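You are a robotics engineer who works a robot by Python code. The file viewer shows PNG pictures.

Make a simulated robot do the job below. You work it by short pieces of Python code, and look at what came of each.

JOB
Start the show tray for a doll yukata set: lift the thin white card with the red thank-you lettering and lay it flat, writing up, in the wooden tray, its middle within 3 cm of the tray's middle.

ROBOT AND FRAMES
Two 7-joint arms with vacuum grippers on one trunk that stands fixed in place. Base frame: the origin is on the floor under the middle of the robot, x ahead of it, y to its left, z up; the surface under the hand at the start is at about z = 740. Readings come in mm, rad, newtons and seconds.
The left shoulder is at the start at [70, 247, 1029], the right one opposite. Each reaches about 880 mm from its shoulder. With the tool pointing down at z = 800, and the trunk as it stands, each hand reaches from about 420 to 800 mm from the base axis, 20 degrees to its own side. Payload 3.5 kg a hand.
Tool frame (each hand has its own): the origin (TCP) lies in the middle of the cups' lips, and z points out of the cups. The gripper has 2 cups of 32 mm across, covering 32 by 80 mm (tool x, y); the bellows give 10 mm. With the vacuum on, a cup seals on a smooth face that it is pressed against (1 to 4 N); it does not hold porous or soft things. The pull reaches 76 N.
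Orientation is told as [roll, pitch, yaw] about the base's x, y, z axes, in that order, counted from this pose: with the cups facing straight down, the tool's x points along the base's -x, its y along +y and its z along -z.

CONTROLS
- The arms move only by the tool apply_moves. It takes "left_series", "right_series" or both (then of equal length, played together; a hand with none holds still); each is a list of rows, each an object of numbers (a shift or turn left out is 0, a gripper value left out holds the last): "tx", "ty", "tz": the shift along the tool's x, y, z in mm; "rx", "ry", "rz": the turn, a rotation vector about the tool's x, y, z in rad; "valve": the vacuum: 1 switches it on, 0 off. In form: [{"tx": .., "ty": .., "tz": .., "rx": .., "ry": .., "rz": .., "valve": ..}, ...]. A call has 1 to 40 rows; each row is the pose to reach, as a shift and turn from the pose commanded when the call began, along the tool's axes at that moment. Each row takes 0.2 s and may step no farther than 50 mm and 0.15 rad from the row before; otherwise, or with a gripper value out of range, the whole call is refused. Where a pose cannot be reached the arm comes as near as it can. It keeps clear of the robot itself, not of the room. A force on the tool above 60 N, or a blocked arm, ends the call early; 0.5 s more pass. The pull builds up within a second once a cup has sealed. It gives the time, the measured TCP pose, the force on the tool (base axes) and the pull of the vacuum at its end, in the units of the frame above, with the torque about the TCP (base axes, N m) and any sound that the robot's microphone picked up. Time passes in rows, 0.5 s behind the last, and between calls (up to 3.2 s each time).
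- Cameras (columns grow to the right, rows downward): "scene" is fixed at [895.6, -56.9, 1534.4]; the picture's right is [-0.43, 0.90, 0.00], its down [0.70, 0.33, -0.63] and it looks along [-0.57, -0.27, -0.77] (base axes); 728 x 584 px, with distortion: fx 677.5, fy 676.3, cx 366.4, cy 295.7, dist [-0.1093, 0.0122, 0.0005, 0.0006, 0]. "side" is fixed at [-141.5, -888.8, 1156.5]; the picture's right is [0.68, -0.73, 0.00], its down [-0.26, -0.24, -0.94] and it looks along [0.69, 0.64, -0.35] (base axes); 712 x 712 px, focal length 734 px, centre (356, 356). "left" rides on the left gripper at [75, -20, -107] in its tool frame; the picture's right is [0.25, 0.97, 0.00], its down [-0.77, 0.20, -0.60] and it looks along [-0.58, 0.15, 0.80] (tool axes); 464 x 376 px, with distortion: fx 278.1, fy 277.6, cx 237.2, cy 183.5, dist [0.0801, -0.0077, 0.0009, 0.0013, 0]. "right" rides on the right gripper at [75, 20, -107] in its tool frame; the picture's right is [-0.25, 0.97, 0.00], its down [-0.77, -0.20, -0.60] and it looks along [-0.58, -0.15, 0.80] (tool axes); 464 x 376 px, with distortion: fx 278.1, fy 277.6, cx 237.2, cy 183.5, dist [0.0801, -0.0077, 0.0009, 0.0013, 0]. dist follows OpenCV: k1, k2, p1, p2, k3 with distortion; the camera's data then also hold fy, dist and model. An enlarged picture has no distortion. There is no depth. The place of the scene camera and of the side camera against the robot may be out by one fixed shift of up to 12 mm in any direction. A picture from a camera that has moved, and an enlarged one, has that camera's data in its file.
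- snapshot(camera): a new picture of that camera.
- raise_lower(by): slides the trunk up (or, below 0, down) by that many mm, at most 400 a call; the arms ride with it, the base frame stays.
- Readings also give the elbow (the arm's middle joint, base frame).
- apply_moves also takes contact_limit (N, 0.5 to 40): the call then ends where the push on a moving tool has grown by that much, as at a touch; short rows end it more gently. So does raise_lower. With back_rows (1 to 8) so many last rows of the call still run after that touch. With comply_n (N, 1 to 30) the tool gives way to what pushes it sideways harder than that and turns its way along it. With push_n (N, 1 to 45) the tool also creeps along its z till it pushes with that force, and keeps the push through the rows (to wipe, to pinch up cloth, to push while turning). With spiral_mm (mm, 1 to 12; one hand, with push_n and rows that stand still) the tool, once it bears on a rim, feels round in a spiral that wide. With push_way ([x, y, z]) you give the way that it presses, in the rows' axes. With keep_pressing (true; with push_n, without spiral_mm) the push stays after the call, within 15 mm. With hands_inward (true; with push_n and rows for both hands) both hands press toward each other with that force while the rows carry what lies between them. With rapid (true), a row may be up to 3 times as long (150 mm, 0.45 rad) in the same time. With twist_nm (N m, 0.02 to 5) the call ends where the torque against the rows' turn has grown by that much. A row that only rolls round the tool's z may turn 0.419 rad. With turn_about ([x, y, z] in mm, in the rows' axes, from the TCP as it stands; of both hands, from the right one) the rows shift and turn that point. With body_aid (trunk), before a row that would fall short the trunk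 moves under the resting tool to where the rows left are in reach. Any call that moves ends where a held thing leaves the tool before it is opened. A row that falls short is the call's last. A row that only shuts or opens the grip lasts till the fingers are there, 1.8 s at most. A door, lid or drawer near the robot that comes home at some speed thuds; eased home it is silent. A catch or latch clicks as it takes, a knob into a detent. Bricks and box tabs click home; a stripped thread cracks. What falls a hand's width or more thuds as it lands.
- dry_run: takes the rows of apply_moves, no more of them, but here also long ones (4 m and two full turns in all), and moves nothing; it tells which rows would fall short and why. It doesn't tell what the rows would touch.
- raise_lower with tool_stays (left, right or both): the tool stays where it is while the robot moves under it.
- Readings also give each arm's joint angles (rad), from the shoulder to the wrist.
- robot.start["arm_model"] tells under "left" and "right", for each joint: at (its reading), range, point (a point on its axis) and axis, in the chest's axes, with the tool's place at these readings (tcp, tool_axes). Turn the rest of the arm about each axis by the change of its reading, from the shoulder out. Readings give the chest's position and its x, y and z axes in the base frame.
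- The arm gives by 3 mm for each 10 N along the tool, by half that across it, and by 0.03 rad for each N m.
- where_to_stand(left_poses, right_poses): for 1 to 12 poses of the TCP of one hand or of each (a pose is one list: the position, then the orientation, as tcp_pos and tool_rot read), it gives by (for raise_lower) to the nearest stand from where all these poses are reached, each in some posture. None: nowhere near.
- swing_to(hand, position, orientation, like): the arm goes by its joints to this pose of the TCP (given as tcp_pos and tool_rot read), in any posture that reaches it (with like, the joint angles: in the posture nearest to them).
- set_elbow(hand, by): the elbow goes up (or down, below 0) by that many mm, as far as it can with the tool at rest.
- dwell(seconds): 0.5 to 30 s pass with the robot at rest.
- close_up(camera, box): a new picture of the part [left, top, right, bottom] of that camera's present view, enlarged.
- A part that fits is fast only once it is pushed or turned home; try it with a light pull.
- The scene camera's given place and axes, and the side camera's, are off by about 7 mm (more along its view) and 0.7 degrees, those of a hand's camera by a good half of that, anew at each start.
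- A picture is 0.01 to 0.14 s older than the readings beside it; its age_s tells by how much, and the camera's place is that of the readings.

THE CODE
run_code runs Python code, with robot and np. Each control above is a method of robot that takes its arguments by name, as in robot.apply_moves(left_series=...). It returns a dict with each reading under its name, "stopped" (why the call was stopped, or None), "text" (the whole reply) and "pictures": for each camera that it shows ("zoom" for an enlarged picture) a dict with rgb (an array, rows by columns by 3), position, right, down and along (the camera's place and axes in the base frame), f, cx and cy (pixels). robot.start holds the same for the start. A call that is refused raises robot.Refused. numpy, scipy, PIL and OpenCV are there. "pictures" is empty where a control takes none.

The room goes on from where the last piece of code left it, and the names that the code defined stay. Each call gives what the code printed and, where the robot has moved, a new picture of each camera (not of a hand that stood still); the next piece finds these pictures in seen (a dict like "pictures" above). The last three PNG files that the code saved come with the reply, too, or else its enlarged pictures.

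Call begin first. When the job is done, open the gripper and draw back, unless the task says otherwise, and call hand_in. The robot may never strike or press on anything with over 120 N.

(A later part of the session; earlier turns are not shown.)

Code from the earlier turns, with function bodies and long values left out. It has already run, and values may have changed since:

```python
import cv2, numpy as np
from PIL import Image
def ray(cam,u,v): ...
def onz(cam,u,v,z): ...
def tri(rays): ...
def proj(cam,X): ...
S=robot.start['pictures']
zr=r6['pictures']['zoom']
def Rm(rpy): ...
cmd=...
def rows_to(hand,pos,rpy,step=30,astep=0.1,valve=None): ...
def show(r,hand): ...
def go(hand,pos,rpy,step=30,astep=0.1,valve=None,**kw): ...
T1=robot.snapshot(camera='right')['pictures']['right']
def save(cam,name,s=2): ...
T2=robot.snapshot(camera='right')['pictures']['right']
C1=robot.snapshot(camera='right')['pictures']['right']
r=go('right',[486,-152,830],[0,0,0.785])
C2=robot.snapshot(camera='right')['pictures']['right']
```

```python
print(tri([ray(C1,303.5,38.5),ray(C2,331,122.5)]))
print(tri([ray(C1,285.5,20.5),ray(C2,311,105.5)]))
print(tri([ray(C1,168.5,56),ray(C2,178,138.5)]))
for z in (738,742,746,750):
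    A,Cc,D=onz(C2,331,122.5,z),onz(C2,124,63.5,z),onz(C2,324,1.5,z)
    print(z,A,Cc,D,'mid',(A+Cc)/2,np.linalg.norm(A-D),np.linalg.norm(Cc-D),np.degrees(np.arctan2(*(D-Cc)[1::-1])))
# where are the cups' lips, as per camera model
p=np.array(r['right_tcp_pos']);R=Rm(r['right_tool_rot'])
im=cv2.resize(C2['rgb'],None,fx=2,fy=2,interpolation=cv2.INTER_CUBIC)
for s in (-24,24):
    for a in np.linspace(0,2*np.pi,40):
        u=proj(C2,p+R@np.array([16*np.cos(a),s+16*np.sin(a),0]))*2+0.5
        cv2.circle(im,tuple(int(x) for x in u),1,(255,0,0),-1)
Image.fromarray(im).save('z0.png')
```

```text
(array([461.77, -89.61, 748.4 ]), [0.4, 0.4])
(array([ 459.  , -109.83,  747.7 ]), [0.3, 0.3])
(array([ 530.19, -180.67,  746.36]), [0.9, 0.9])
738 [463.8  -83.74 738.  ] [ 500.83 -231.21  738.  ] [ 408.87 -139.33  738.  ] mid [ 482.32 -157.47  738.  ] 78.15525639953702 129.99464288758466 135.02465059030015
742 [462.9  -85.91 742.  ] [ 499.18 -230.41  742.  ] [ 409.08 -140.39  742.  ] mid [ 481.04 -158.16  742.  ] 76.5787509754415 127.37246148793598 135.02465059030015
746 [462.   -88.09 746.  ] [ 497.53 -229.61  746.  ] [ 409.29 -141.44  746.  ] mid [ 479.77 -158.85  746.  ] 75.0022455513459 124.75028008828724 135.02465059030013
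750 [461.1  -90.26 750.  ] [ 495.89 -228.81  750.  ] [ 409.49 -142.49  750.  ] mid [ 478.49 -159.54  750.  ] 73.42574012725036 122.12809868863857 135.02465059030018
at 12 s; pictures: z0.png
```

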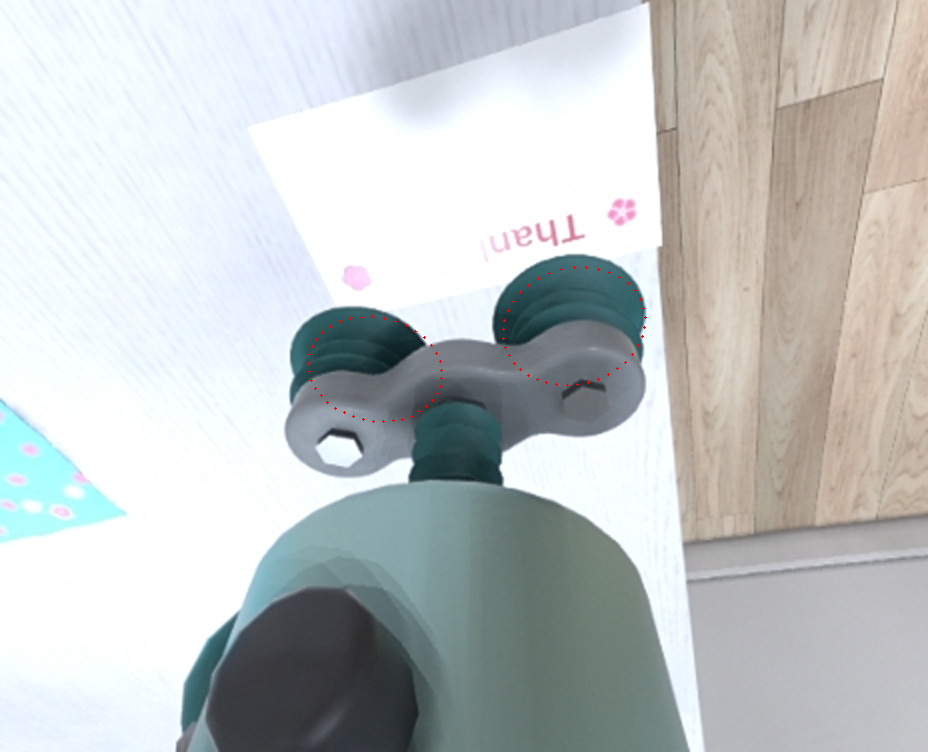

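```python
r=go('right',[482,-155,770],[0,0,0.785],step=15)
r=go('right',[482,-155,732],[0,0,0.785],step=2,contact_limit=3)
print(r['text'])
```

```text
13.1 None {'right_tcp_pos': [481.4, -156.1, 769.5], 'right_tool_rot': [-0.001, -0.001, 0.781], 'right_force': [0.5, -1.1, -0.8], 'right_torque': [0.02, -0.04, 0.01], 'right_pull': 0.1, 'right_joint angles': [2.375, -0.19, 0.117, 1.995, -0.058, -0.361, -0.543], 'right_elbow': [332.5, -175.1, 1258.4], "right joints allow a turn about the tool's z of": [3.84, -1.047]}
17.6 stopped in row 19 (right hand): the force on the tool changed by as much as was asked; the commanded pose now lies on the row's line, as far along as the tool got {'right_tcp_pos': [482.2, -155.1, 735.2], 'right_tool_rot': [-0.003, -0.003, 0.781], 'right_force': [-0.7, 0.4, 3.1], 'right_torque': [-0.06, -0.01, 0.01], 'right_pull': 0.0, 'right_joint angles': [2.286, -0.201, 0.106, 1.969, -0.051, -0.298, -0.543], 'right_elbow': [352.2, -173.9, 1234.5], "right joints allow a turn about the tool's z of": [3.84, -1.047]}
t: 17.6
left_tcp_pos: [438.9, 229.0, 979.1]
left_tool_rot: [-0.001, 0.0, 0.001]
left_force: [-0.9, -0.6, 0.6]
left_torque: [-0.01, -0.04, 0.0]
left_pull: 0.1
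left_joint angles: [2.67, 0.539, 0.775, 2.073, 1.047, -0.731, -0.218]
left_elbow: [236.2, 409.5, 1301.1]
right_tcp_pos: [482.2, -155.1, 735.2]
right_tool_rot: [-0.003, -0.003, 0.781]
right_force: [-0.7, 0.4, 3.1]
right_torque: [-0.06, -0.01, 0.01]
right_pull: 0.0
right_joint angles: [2.286, -0.201, 0.106, 1.969, -0.051, -0.298, -0.543]
right_elbow: [352.2, -173.9, 1234.5]
right joints allow a turn about the tool's z of: [3.84, -1.047]
trunk travel left (down, up): [-525.0, 315.0]
chest position: [-0.1, 0.7, 1029.1]
chest axes: [[1.0, 0.0, 0.0001], [0.0, 1.0, -0.0001], [-0.0001, 0.0001, 1.0]]
stopped in row 19 (right hand): the force on the tool changed by as much as was asked; the commanded pose now lies on the row's line, as far along as the tool got
at 18 s; pictures: scene, right, side
```

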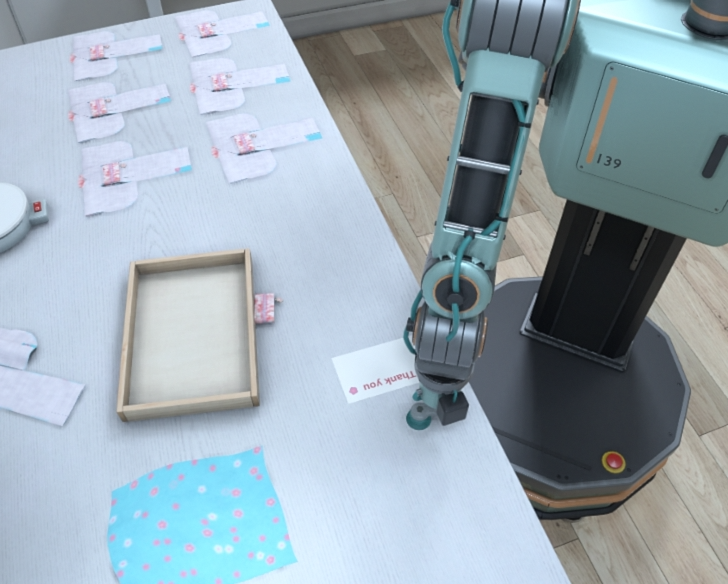

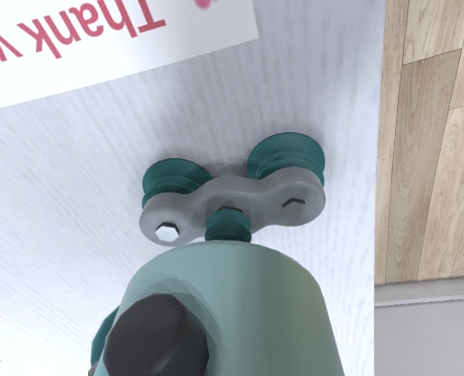

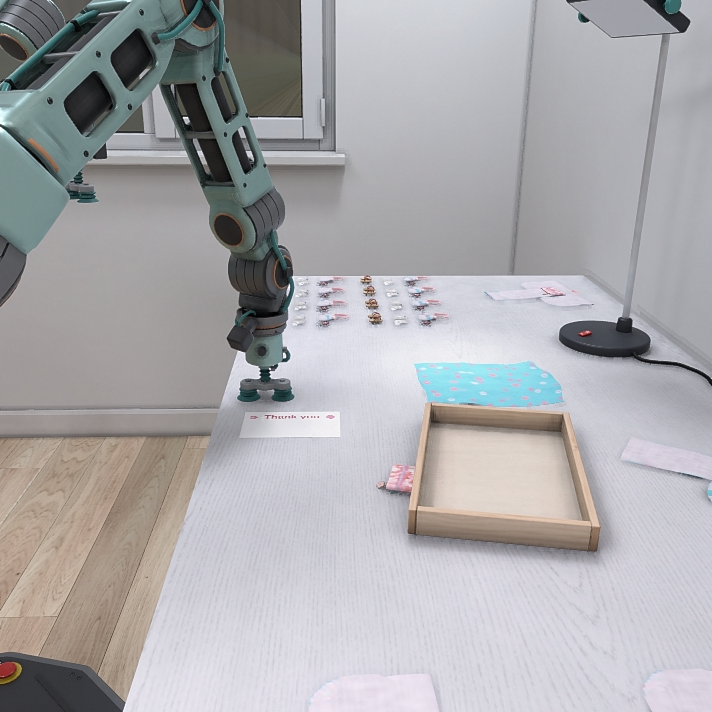

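```python
prev=seen
r=go('right',[482,-155,830],[0,0,0.785],step=15)
sc=robot.snapshot(camera='scene')['pictures']['scene']
old=[(492,425),(401,455),(380,405),(468,378)]
print([onz(S['scene'],*c,740) for c in old])
print([onz(sc,*c,740) for c in [(349,403),(332,358)]])
r1=robot.close_up(camera='scene',box=[300,310,480,454]);Image.fromarray(r1['pictures']['zoom']['rgb']).save('z0.png')
r3=robot.close_up(camera='side',box=[210,360,370,470]);Image.fromarray(r3['pictures']['zoom']['rgb']).save('z1.png')
```

```text
19.5 None {'right_tcp_pos': [481.8, -155.5, 830.2], 'right_tool_rot': [0.003, 0.001, 0.789], 'right_force': [0.0, 0.1, -0.2], 'right_torque': [-0.02, 0.0, -0.02], 'right_pull': 0.1, 'right_joint angles': [2.525, -0.171, 0.131, 2.014, -0.072, -0.496, -0.548], 'right_elbow': [298.0, -182.4, 1296.6], "right joints allow a turn about the tool's z of": [3.84, -0.873]}
[array([435.53, -91.2 , 740.  ]), array([ 526.02, -182.81,  740.  ]), array([ 470.6, -237.7,  740. ]), array([ 379.85, -145.31,  740.  ])]
[array([ 485.62, -276.68,  740.  ]), array([ 430.33, -330.64,  740.  ])]
at 19 s; pictures: scene, right, side, z0.png, z1.png
```

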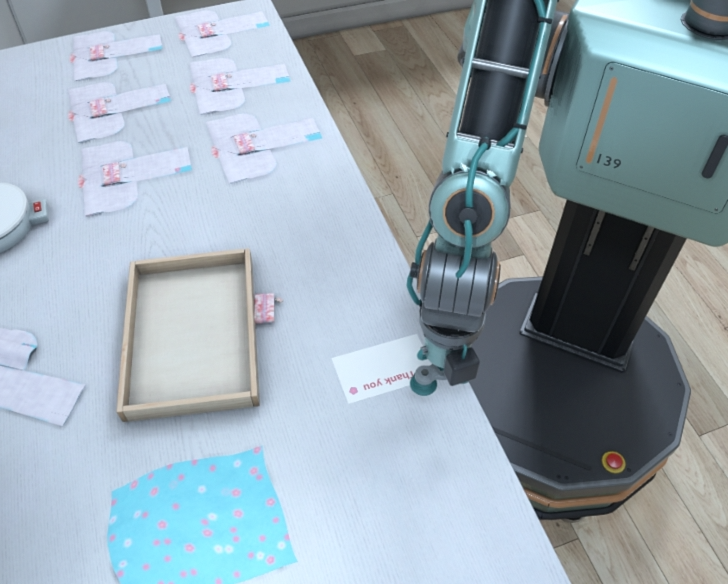

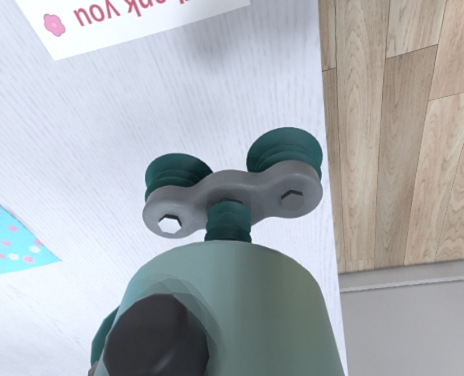

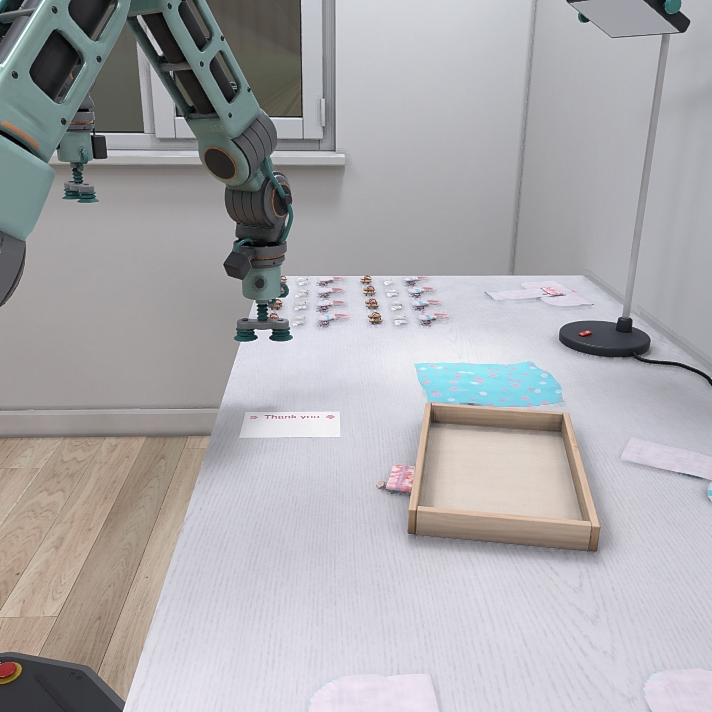

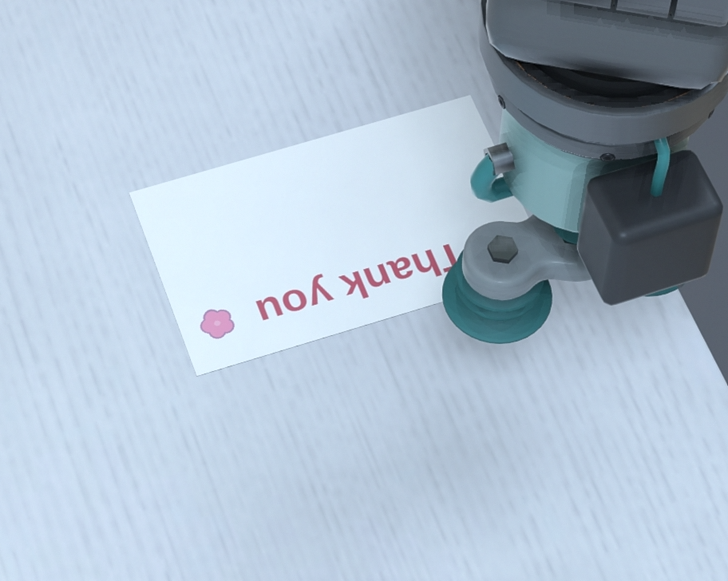

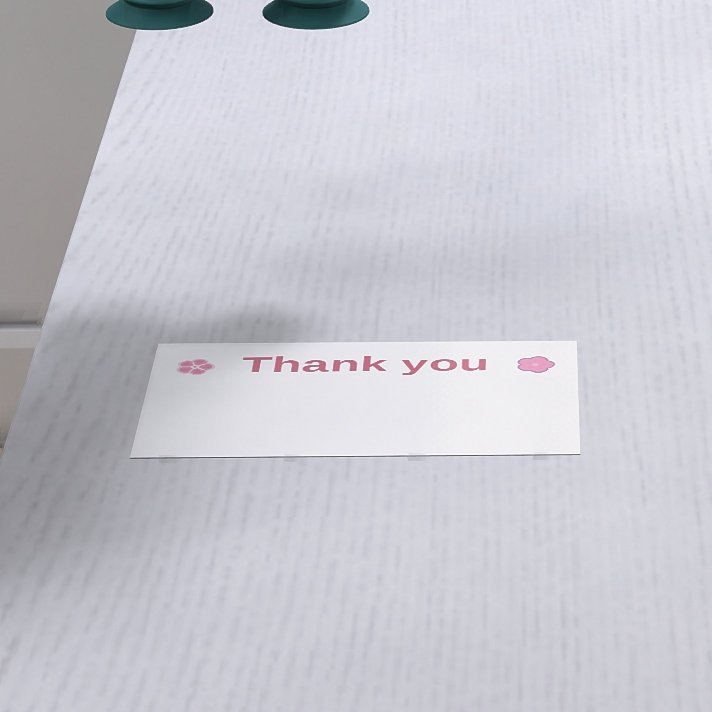

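```python
r=go('right',[442,-248,830],[0,0,0.785],step=20)
C3=robot.snapshot(camera='right')['pictures']['right'];save(C3,'z0.png')
```

```text
21.2 None {'right_tcp_pos': [442.4, -248.7, 830.0], 'right_tool_rot': [0.005, 0.001, 0.788], 'right_force': [-0.5, 0.1, -0.9], 'right_torque': [-0.03, 0.01, 0.0], 'right_pull': 0.0, 'right_joint angles': [2.585, -0.051, -0.058, 2.189, -0.082, -0.398, -0.778], 'right_elbow': [288.1, -230.1, 1316.2], "right joints allow a turn about the tool's z of": [3.84, -2.269]}
at 21 s; pictures: scene, right, side, z0.png
```

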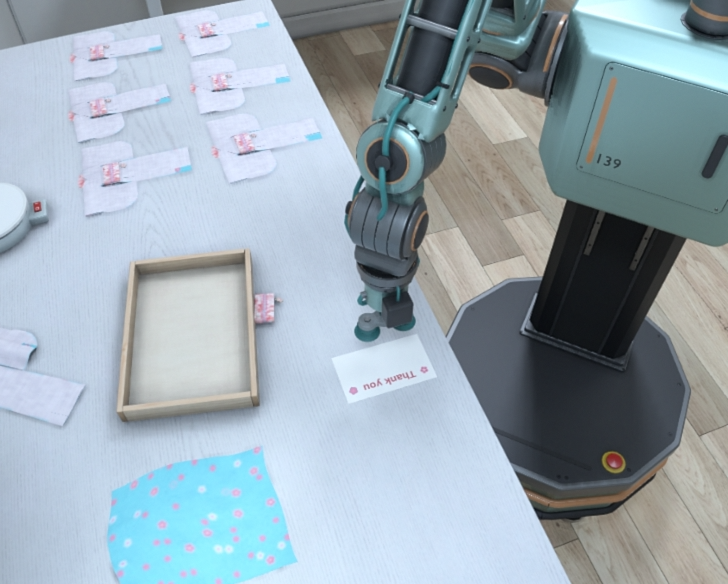

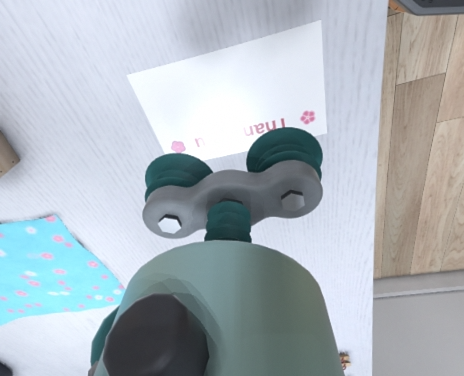

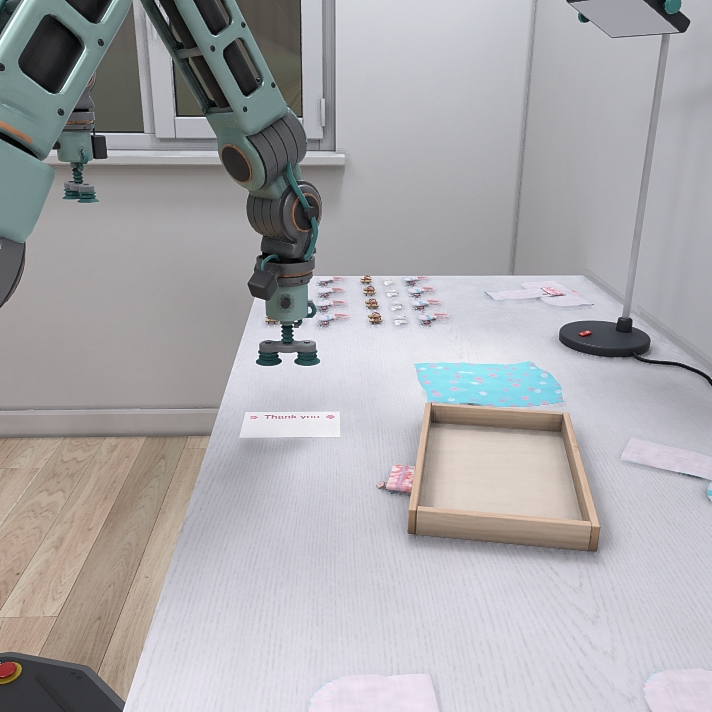

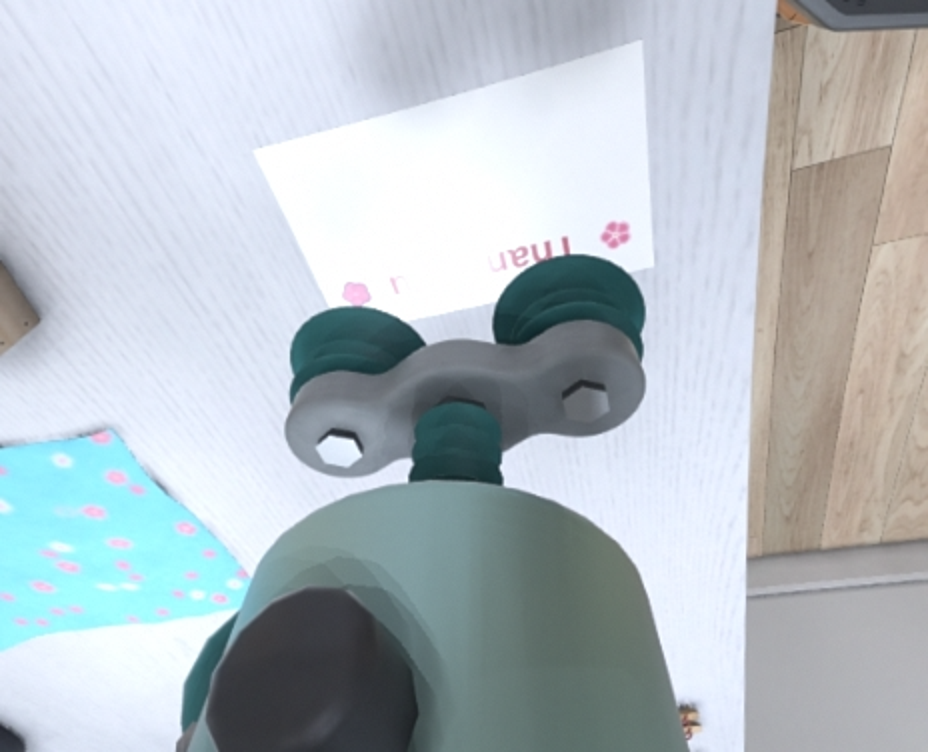

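```python
z=745
A,Cc,D=onz(C3,326.5,133,z),onz(C3,127,74.5,z),onz(C3,320.5,20,z)
mid=(A+Cc)/2;print(mid,np.linalg.norm(A-D),np.linalg.norm(Cc-D),np.degrees(np.arctan2(*(D-Cc)[1::-1])))
pick=mid[:2]+np.array([1,2.])
r=go('right',[*pick,760],[0,0,0.785],step=12)
```

```text
[ 444.73 -252.91  745.  ] 75.06759652861946 125.04907834676096 134.58243524518164
22.9 None {'right_tcp_pos': [446.9, -250.9, 759.2], 'right_tool_rot': [0.003, 0.002, 0.788], 'right_force': [-1.0, -0.3, 0.3], 'right_torque': [0.02, -0.02, 0.0], 'right_pull': 0.0, 'right_joint angles': [2.381, -0.044, -0.058, 2.147, -0.075, -0.237, -0.782], 'right_elbow': [337.5, -232.4, 1266.2], "right joints allow a turn about the tool's z of": [3.84, -2.269]}
at 23 s; pictures: scene, right, side
```

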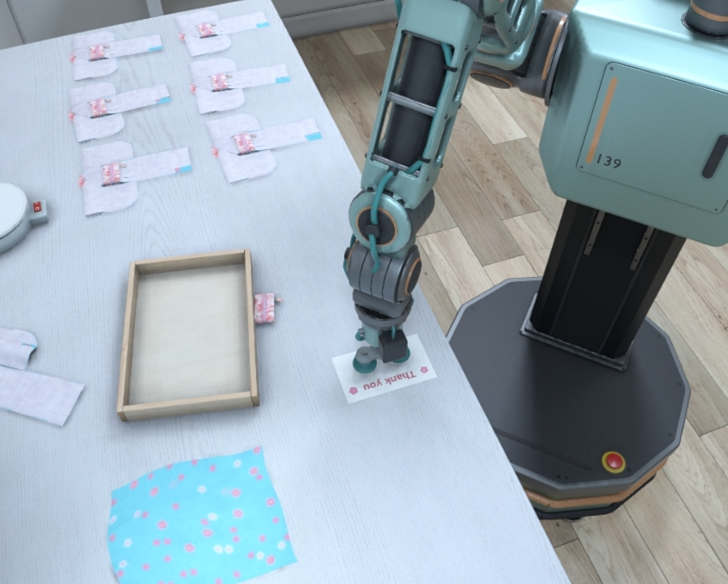

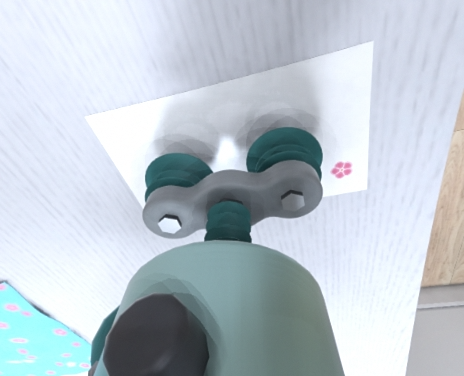

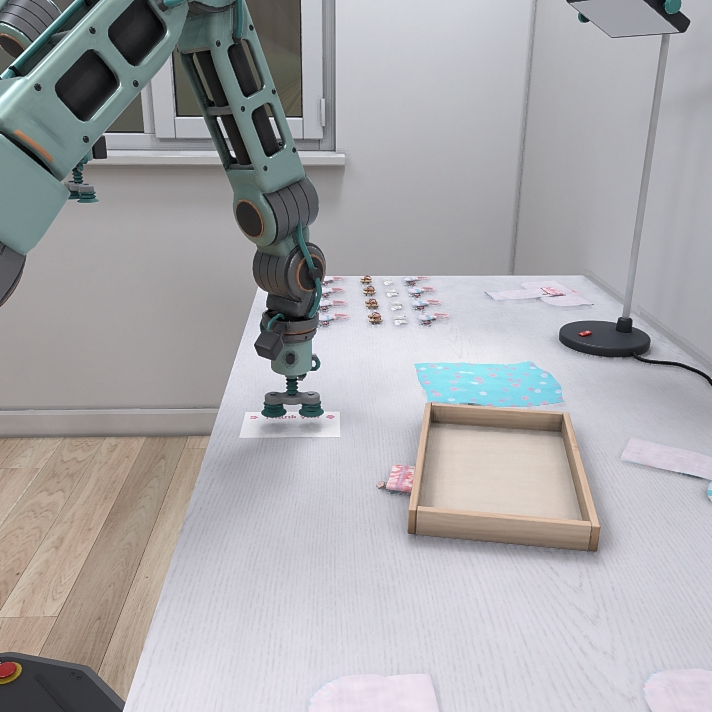

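```python
r=go('right',[*pick,733],[0,0,0.785],step=2,contact_limit=3)
```

```text
26.4 stopped in row 14 (right hand): the force on the tool changed by as much as was asked; the commanded pose now lies on the row's line, as far along as the tool got {'right_tcp_pos': [445.7, -250.4, 735.4], 'right_tool_rot': [0.003, 0.002, 0.788], 'right_force': [0.1, -0.6, 2.4], 'right_torque': [0.02, 0.01, 0.0], 'right_pull': 0.0, 'right_joint angles': [2.313, -0.042, -0.058, 2.128, -0.073, -0.188, -0.784], 'right_elbow': [356.4, -234.2, 1248.9], "right joints allow a turn about the tool's z of": [3.84, -2.269]}
at 26 s; pictures: scene, right, side
```

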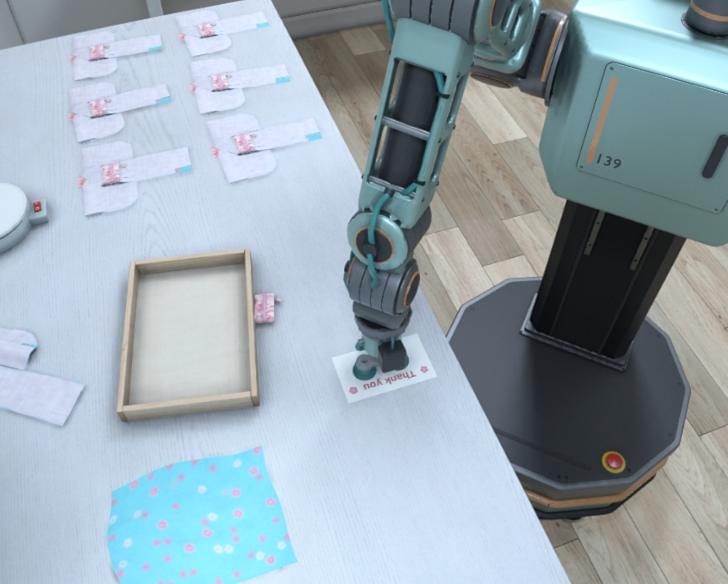

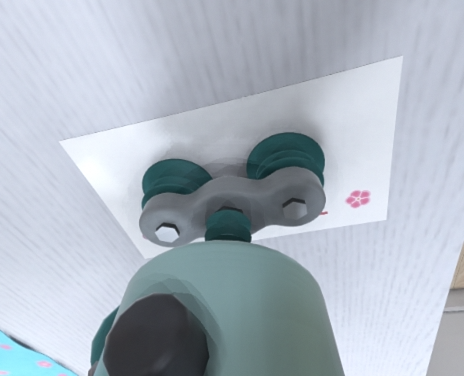

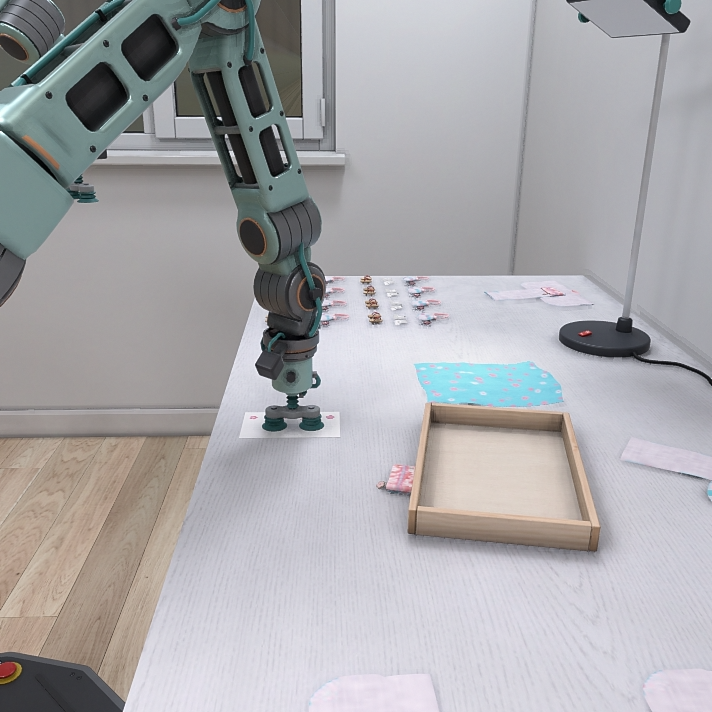

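```python
r=robot.apply_moves(right_series=[{'valve':1}]*6);show(r,'right')
G0=robot.snapshot(camera='right')['pictures']['right']
if r['right_pull']>10:
    r=go('right',[*pick,765],[0,0,0.785],step=3,valve=1)
```

```text
28.2 None {'right_tcp_pos': [445.7, -250.4, 735.0], 'right_tool_rot': [0.003, 0.002, 0.788], 'right_force': [-0.3, -0.4, 2.3], 'right_mean force': [-0.04, -0.16, 2.55], 'right_torque': [0.0, -0.01, 0.01], 'right_pull': 9.0, 'right_joint angles': [2.313, -0.042, -0.058, 2.128, -0.073, -0.187, -0.784], 'right_elbow': [353.4, -234.1, 1244.1], "right joints allow a turn about the tool's z of": [3.84, -2.269]}
at 28 s; pictures: scene, right, side
```

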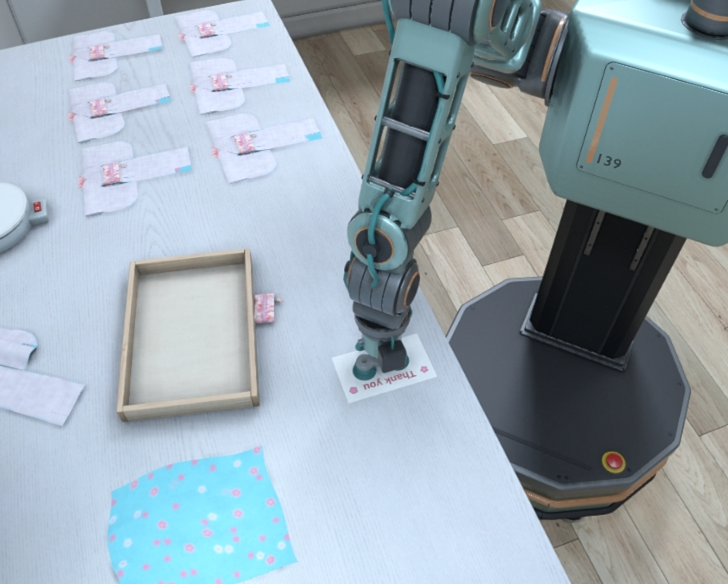

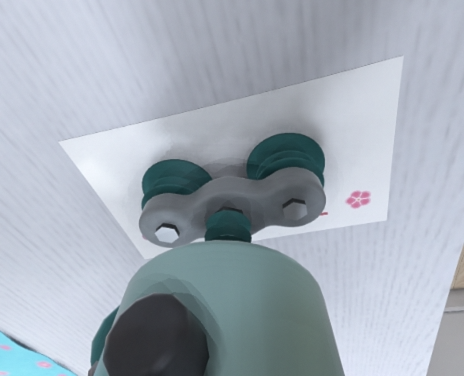

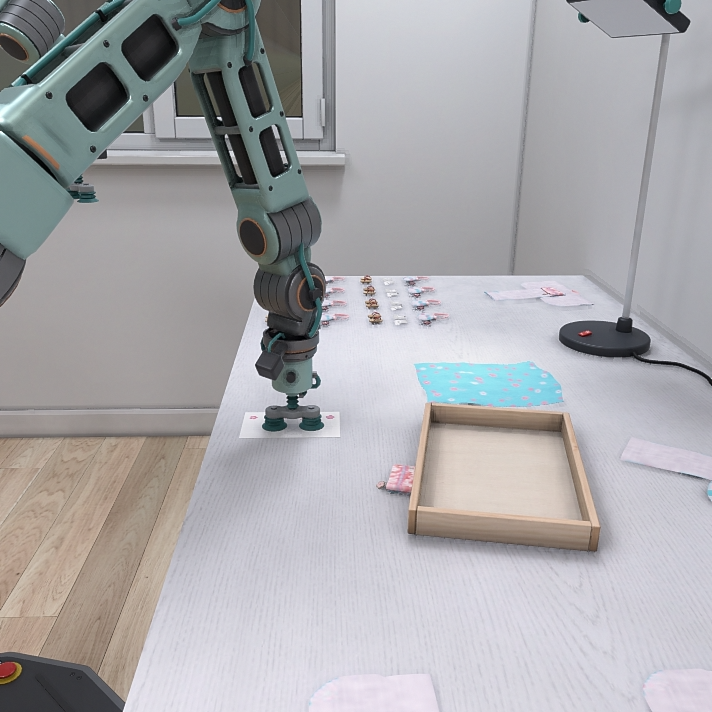

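```python
r=robot.dwell(seconds=1);show(r,'right')
r=go('right',[*pick,765],[0,0,0.785],step=3,valve=1)
```

```text
29.2 None {'right_tcp_pos': [445.7, -250.4, 735.1], 'right_tool_rot': [0.003, 0.002, 0.788], 'right_force': [0.2, -1.0, 2.7], 'right_mean force': [0.05, -0.38, 2.55], 'right_torque': [0.0, 0.03, -0.01], 'right_pull': 8.7, 'right_joint angles': [2.313, -0.042, -0.058, 2.128, -0.073, -0.187, -0.784], 'right_elbow': [353.4, -234.1, 1244.1]}
31.6 None {'right_tcp_pos': [446.4, -250.5, 763.8], 'right_tool_rot': [0.002, 0.003, 0.79], 'right_force': [0.2, 0.0, -0.3], 'right_torque': [-0.03, -0.05, 0.01], 'right_pull': 8.1, 'right_joint angles': [2.398, -0.044, -0.059, 2.154, -0.075, -0.248, -0.785], 'right_elbow': [334.9, -235.4, 1273.9], "right joints allow a turn about the tool's z of": [3.84, -2.269]}
at 32 s; pictures: scene, right, side
```

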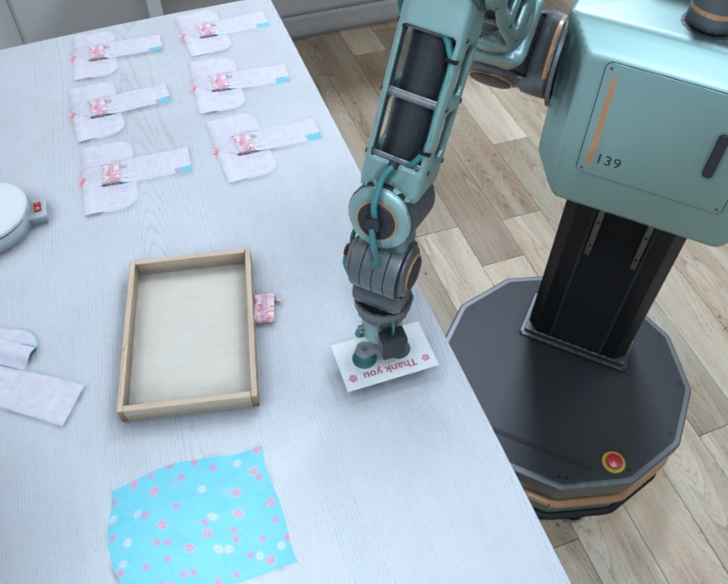

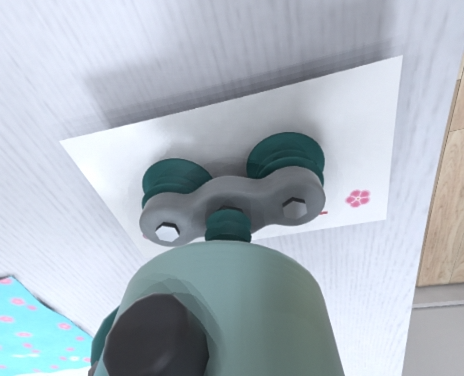

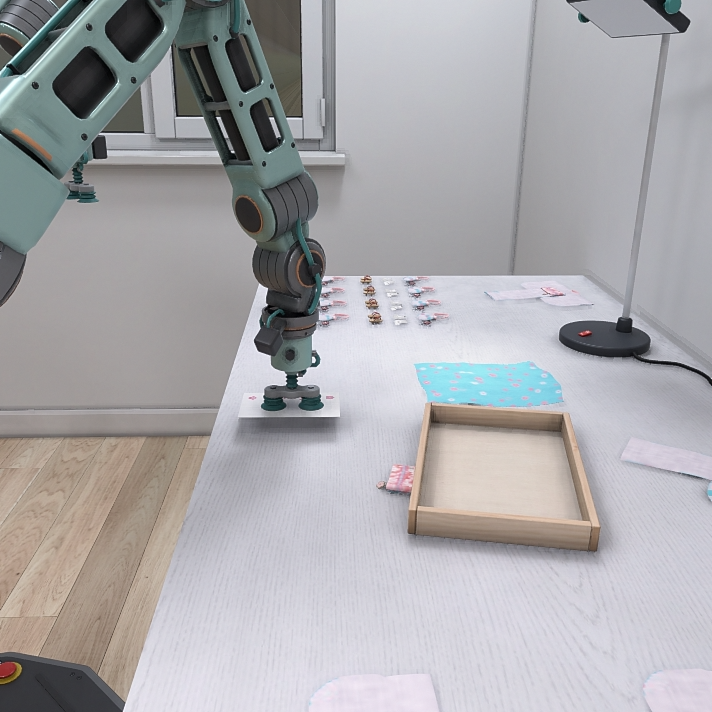

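```python
yawT=np.radians(-57)
r=go('right',[*pick,820],[0,0,0.785],step=14,valve=1)
if r['right_pull']>4 and not r['stopped']:
    print(robot.dry_run(right_series=rows_to('right',[509,-513,820],[0,0,yawT],15,0.09))['text'])
    r=go('right',[509,-513,820],[0,0,yawT],step=15,astep=0.09,valve=1)
```

```text
32.8 None {'right_tcp_pos': [445.4, -252.4, 820.4], 'right_tool_rot': [0.001, 0.003, 0.786], 'right_force': [0.3, -0.4, -0.3], 'right_torque': [-0.01, -0.02, 0.01], 'right_pull': 8.7, 'right_joint angles': [2.552, -0.045, -0.063, 2.173, -0.079, -0.38, -0.785], 'right_elbow': [296.3, -232.4, 1308.2], "right joints allow a turn about the tool's z of": [3.84, -2.269]}
every row is in reach
37.2 None {'right_tcp_pos': [509.5, -514.8, 821.1], 'right_tool_rot': [-0.004, -0.002, -0.99], 'right_force': [0.7, 0.3, -0.6], 'right_torque': [0.04, 0.0, 0.05], 'right_pull': 9.2, 'right_joint angles': [2.429, 0.457, -0.293, 1.648, 0.173, -0.668, 0.36], 'right_elbow': [299.7, -412.8, 1251.1], "right joints allow a turn about the tool's z of": [3.142, -4.014]}
at 37 s; pictures: scene, right, side
```

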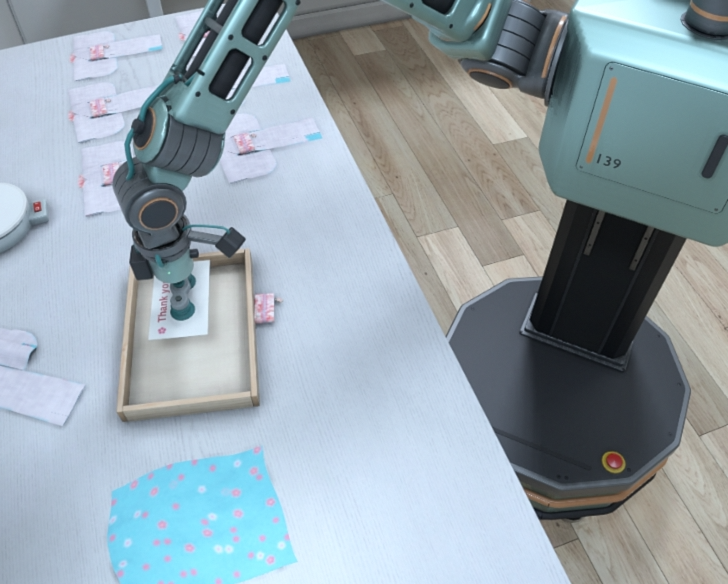

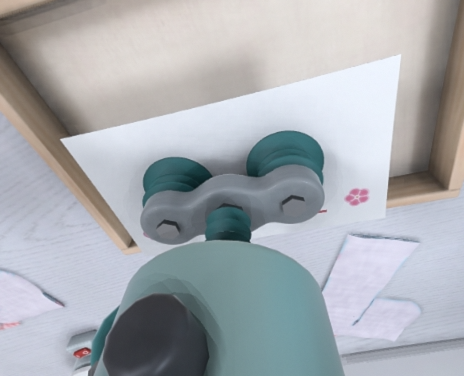

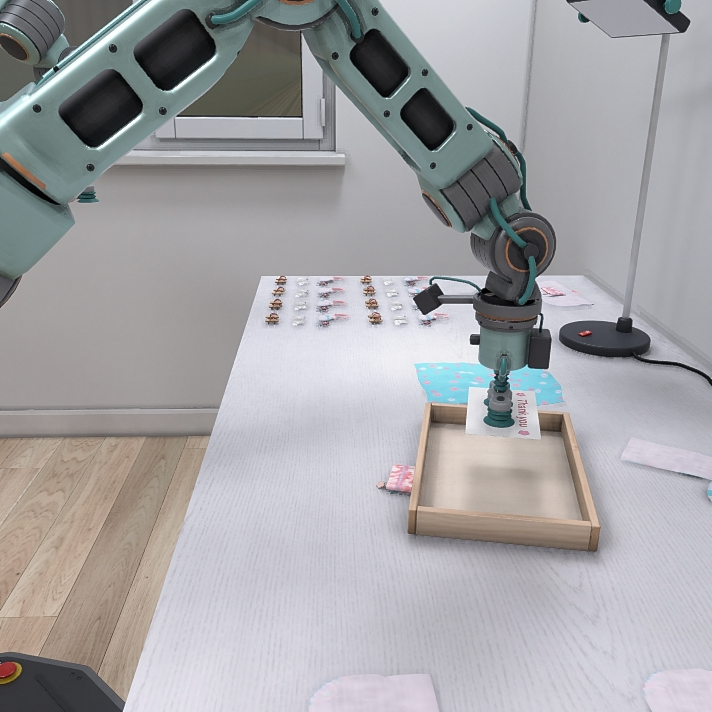

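```python
r=go('right',[509,-513,765],[0,0,yawT],step=5,valve=1,contact_limit=3)
```

```text
39.9 None {'right_tcp_pos': [509.4, -513.8, 763.9], 'right_tool_rot': [-0.004, -0.002, -0.989], 'right_force': [-0.1, 0.1, -0.2], 'right_torque': [-0.01, 0.01, -0.04], 'right_pull': 7.8, 'right_joint angles': [2.307, 0.494, -0.257, 1.63, 0.15, -0.572, 0.368], 'right_elbow': [318.1, -421.1, 1215.4], "right joints allow a turn about the tool's z of": [3.142, -4.014]}
at 40 s; pictures: scene, right, side
```

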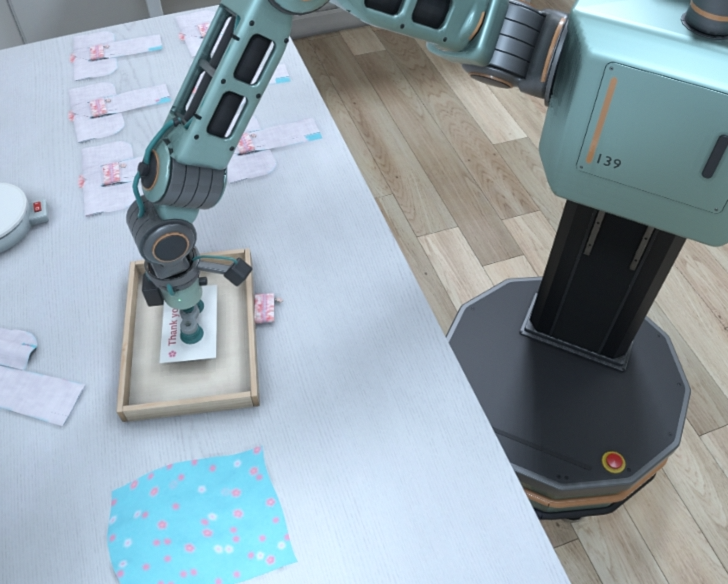

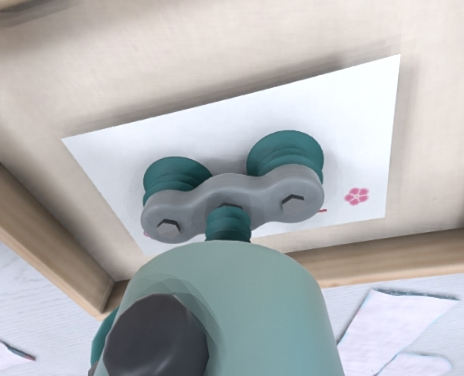

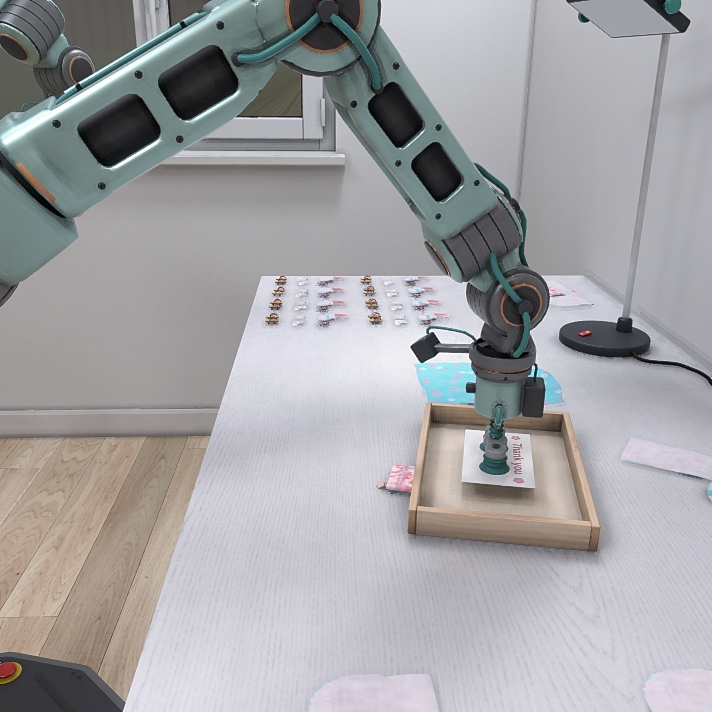

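```python
r=go('right',[509,-513,733],[0,0,yawT],step=1.5,valve=1,contact_limit=2.5)
r=robot.dwell(seconds=0.6);show(r,'right')
```

```text
44.0 stopped in row 18 (right hand): the force on the tool changed by as much as was asked; the commanded pose now lies on the row's line, as far along as the tool got {'right_tcp_pos': [511.0, -515.0, 741.9], 'right_tool_rot': [-0.002, -0.002, -0.99], 'right_force': [-0.8, -1.2, 0.4], 'right_torque': [0.07, -0.04, 0.01], 'right_pull': 9.2, 'right_joint angles': [2.251, 0.508, -0.239, 1.611, 0.138, -0.541, 0.374], 'right_elbow': [331.2, -427.9, 1198.7], "right joints allow a turn about the tool's z of": [3.142, -4.189]}
44.6 None {'right_tcp_pos': [511.0, -515.0, 741.9], 'right_tool_rot': [-0.002, -0.002, -0.989], 'right_force': [0.3, -0.1, 1.1], 'right_mean force': [0.03, 0.21, 1.03], 'right_torque': [0.08, -0.09, 0.0], 'right_pull': 8.7, 'right_joint angles': [2.253, 0.508, -0.239, 1.611, 0.138, -0.541, 0.372], 'right_elbow': [331.2, -427.9, 1198.7]}
at 45 s; pictures: scene, right, side
```

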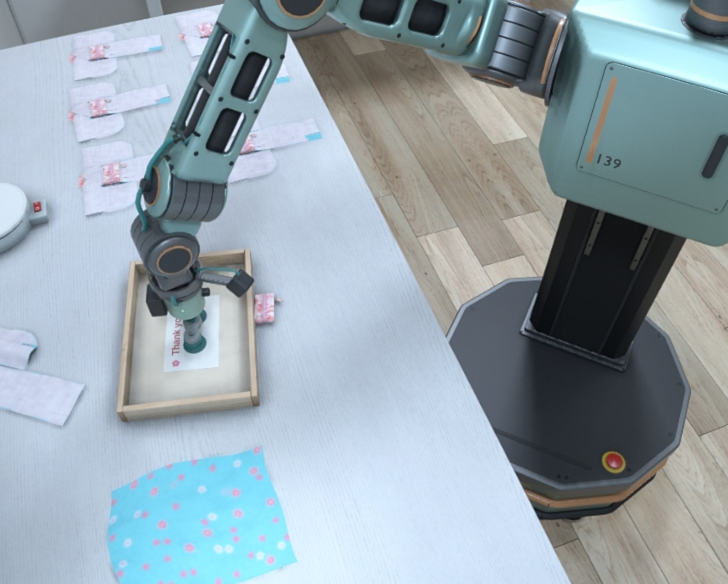

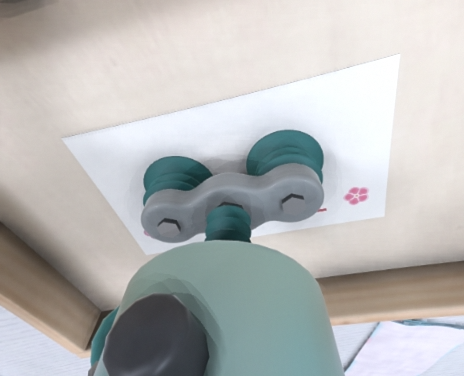

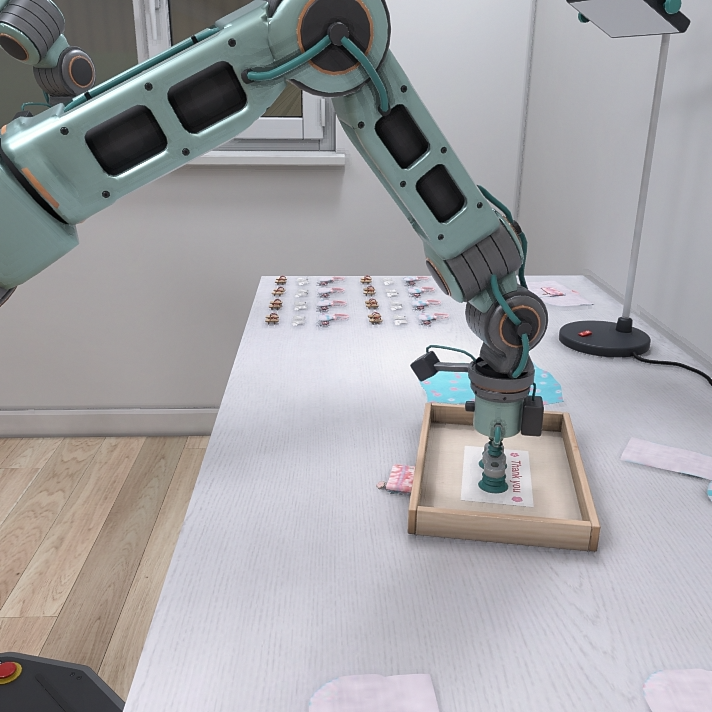

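```python
r=robot.apply_moves(right_series=[{'valve':0}]*8);show(r,'right')
if r['right_pull']<1:
    p=cmd['right'][0].copy()
    r=go('right',[p[0],p[1],770],[0,0,yawT],step=2,valve=0)
```

```text
46.6 None {'right_tcp_pos': [510.5, -515.3, 742.1], 'right_tool_rot': [-0.002, -0.002, -0.989], 'right_force': [-0.4, -0.6, 1.1], 'right_mean force': [-0.15, -0.18, 0.92], 'right_torque': [-0.03, -0.01, 0.07], 'right_pull': 0.1, 'right_joint angles': [2.253, 0.51, -0.239, 1.613, 0.138, -0.539, 0.372], 'right_elbow': [328.5, -426.4, 1198.6], "right joints allow a turn about the tool's z of": [3.142, -4.189]}
50.0 None {'right_tcp_pos': [511.1, -514.6, 771.0], 'right_tool_rot': [-0.002, -0.005, -0.997], 'right_force': [-0.4, -0.3, 0.0], 'right_torque': [0.01, 0.01, -0.01], 'right_pull': 0.1, 'right_joint angles': [2.32, 0.494, -0.258, 1.632, 0.154, -0.579, 0.375], 'right_elbow': [318.6, -424.8, 1218.5], "right joints allow a turn about the tool's z of": [3.142, -4.014]}
at 50 s; pictures: scene, right, side
```

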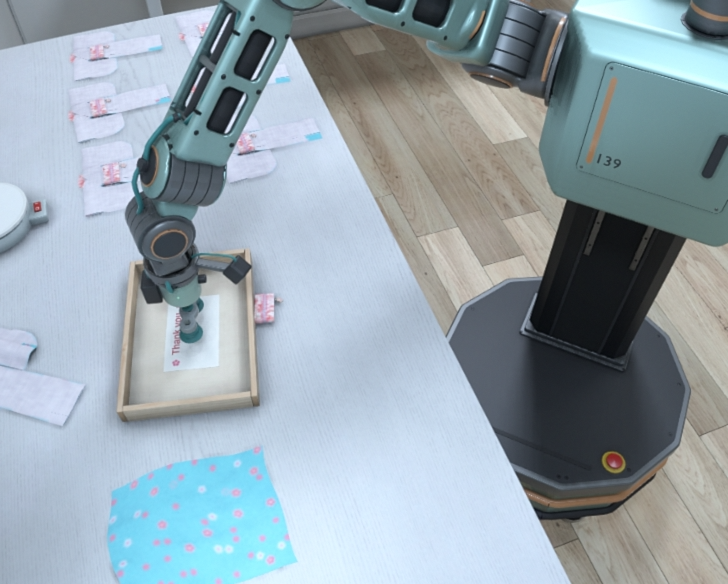

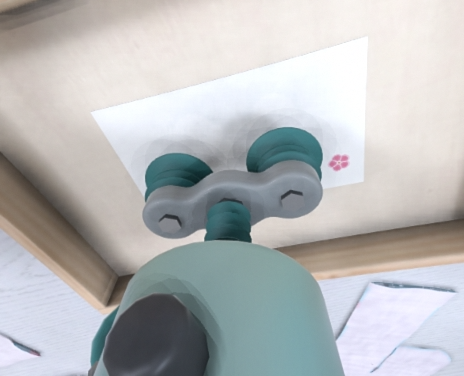

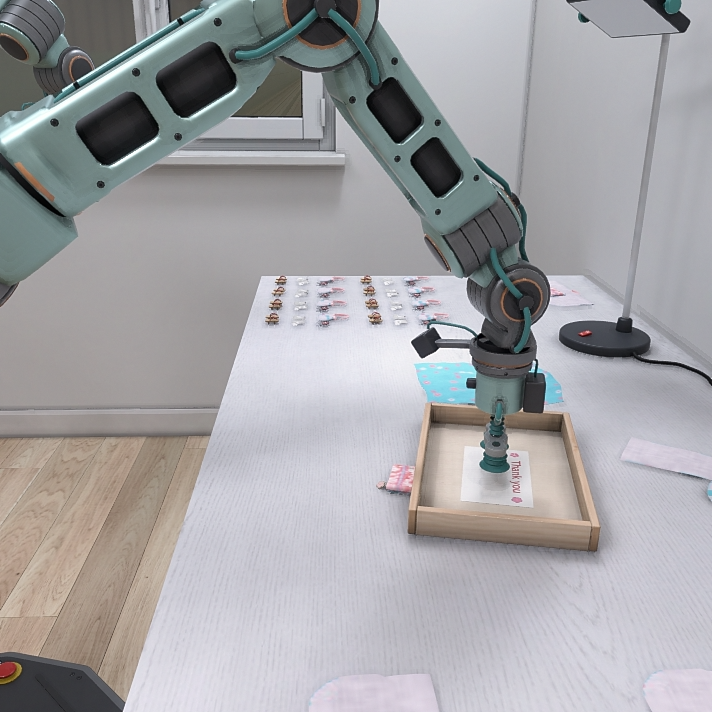

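```python
r=go('right',[510,-514,900],[0,0,yawT],step=15,valve=0)
r=go('right',[385,-470,960],[0,0,0],step=20,valve=0)
r=robot.dwell(seconds=4)
F1=robot.close_up(camera='scene',box=[80,230,330,430])['pictures']['zoom'];Image.fromarray(F1['rgb']).save('z0.png')
F2=robot.close_up(camera='side',box=[370,380,620,570])['pictures']['zoom'];Image.fromarray(F2['rgb']).save('z1.png')
sc=robot.snapshot(camera='scene')['pictures']['scene']
d=np.abs(cv2.GaussianBlur(sc['rgb'],(5,5),0).astype(int)-cv2.GaussianBlur(S['scene']['rgb'],(5,5),0).astype(int)).max(2)
Image.fromarray(np.clip(d*4,0,255).astype(np.uint8)).save('z2.png')
```

```text
52.2 None {'right_tcp_pos': [507.5, -513.3, 901.0], 'right_tool_rot': [-0.001, 0.004, -0.998], 'right_force': [0.5, 0.4, 0.2], 'right_torque': [-0.01, -0.03, 0.0], 'right_pull': 0.2, 'right_joint angles': [2.581, 0.401, -0.335, 1.635, 0.204, -0.834, 0.347], 'right_elbow': [266.5, -398.1, 1290.4], "right joints allow a turn about the tool's z of": [3.142, -4.014]}
54.6 None {'right_tcp_pos': [383.5, -467.9, 959.2], 'right_tool_rot': [0.001, -0.002, -0.01], 'right_force': [0.7, -0.8, 0.2], 'right_torque': [-0.06, 0.0, -0.01], 'right_pull': 0.0, 'right_joint angles': [2.897, 0.131, -0.63, 2.086, -0.059, -0.78, -0.59], 'right_elbow': [178.3, -310.7, 1363.1], "right joints allow a turn about the tool's z of": [3.665, -2.618]}
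at 59 s; pictures: scene, right, side, z0.png, z1.png, z2.png
```

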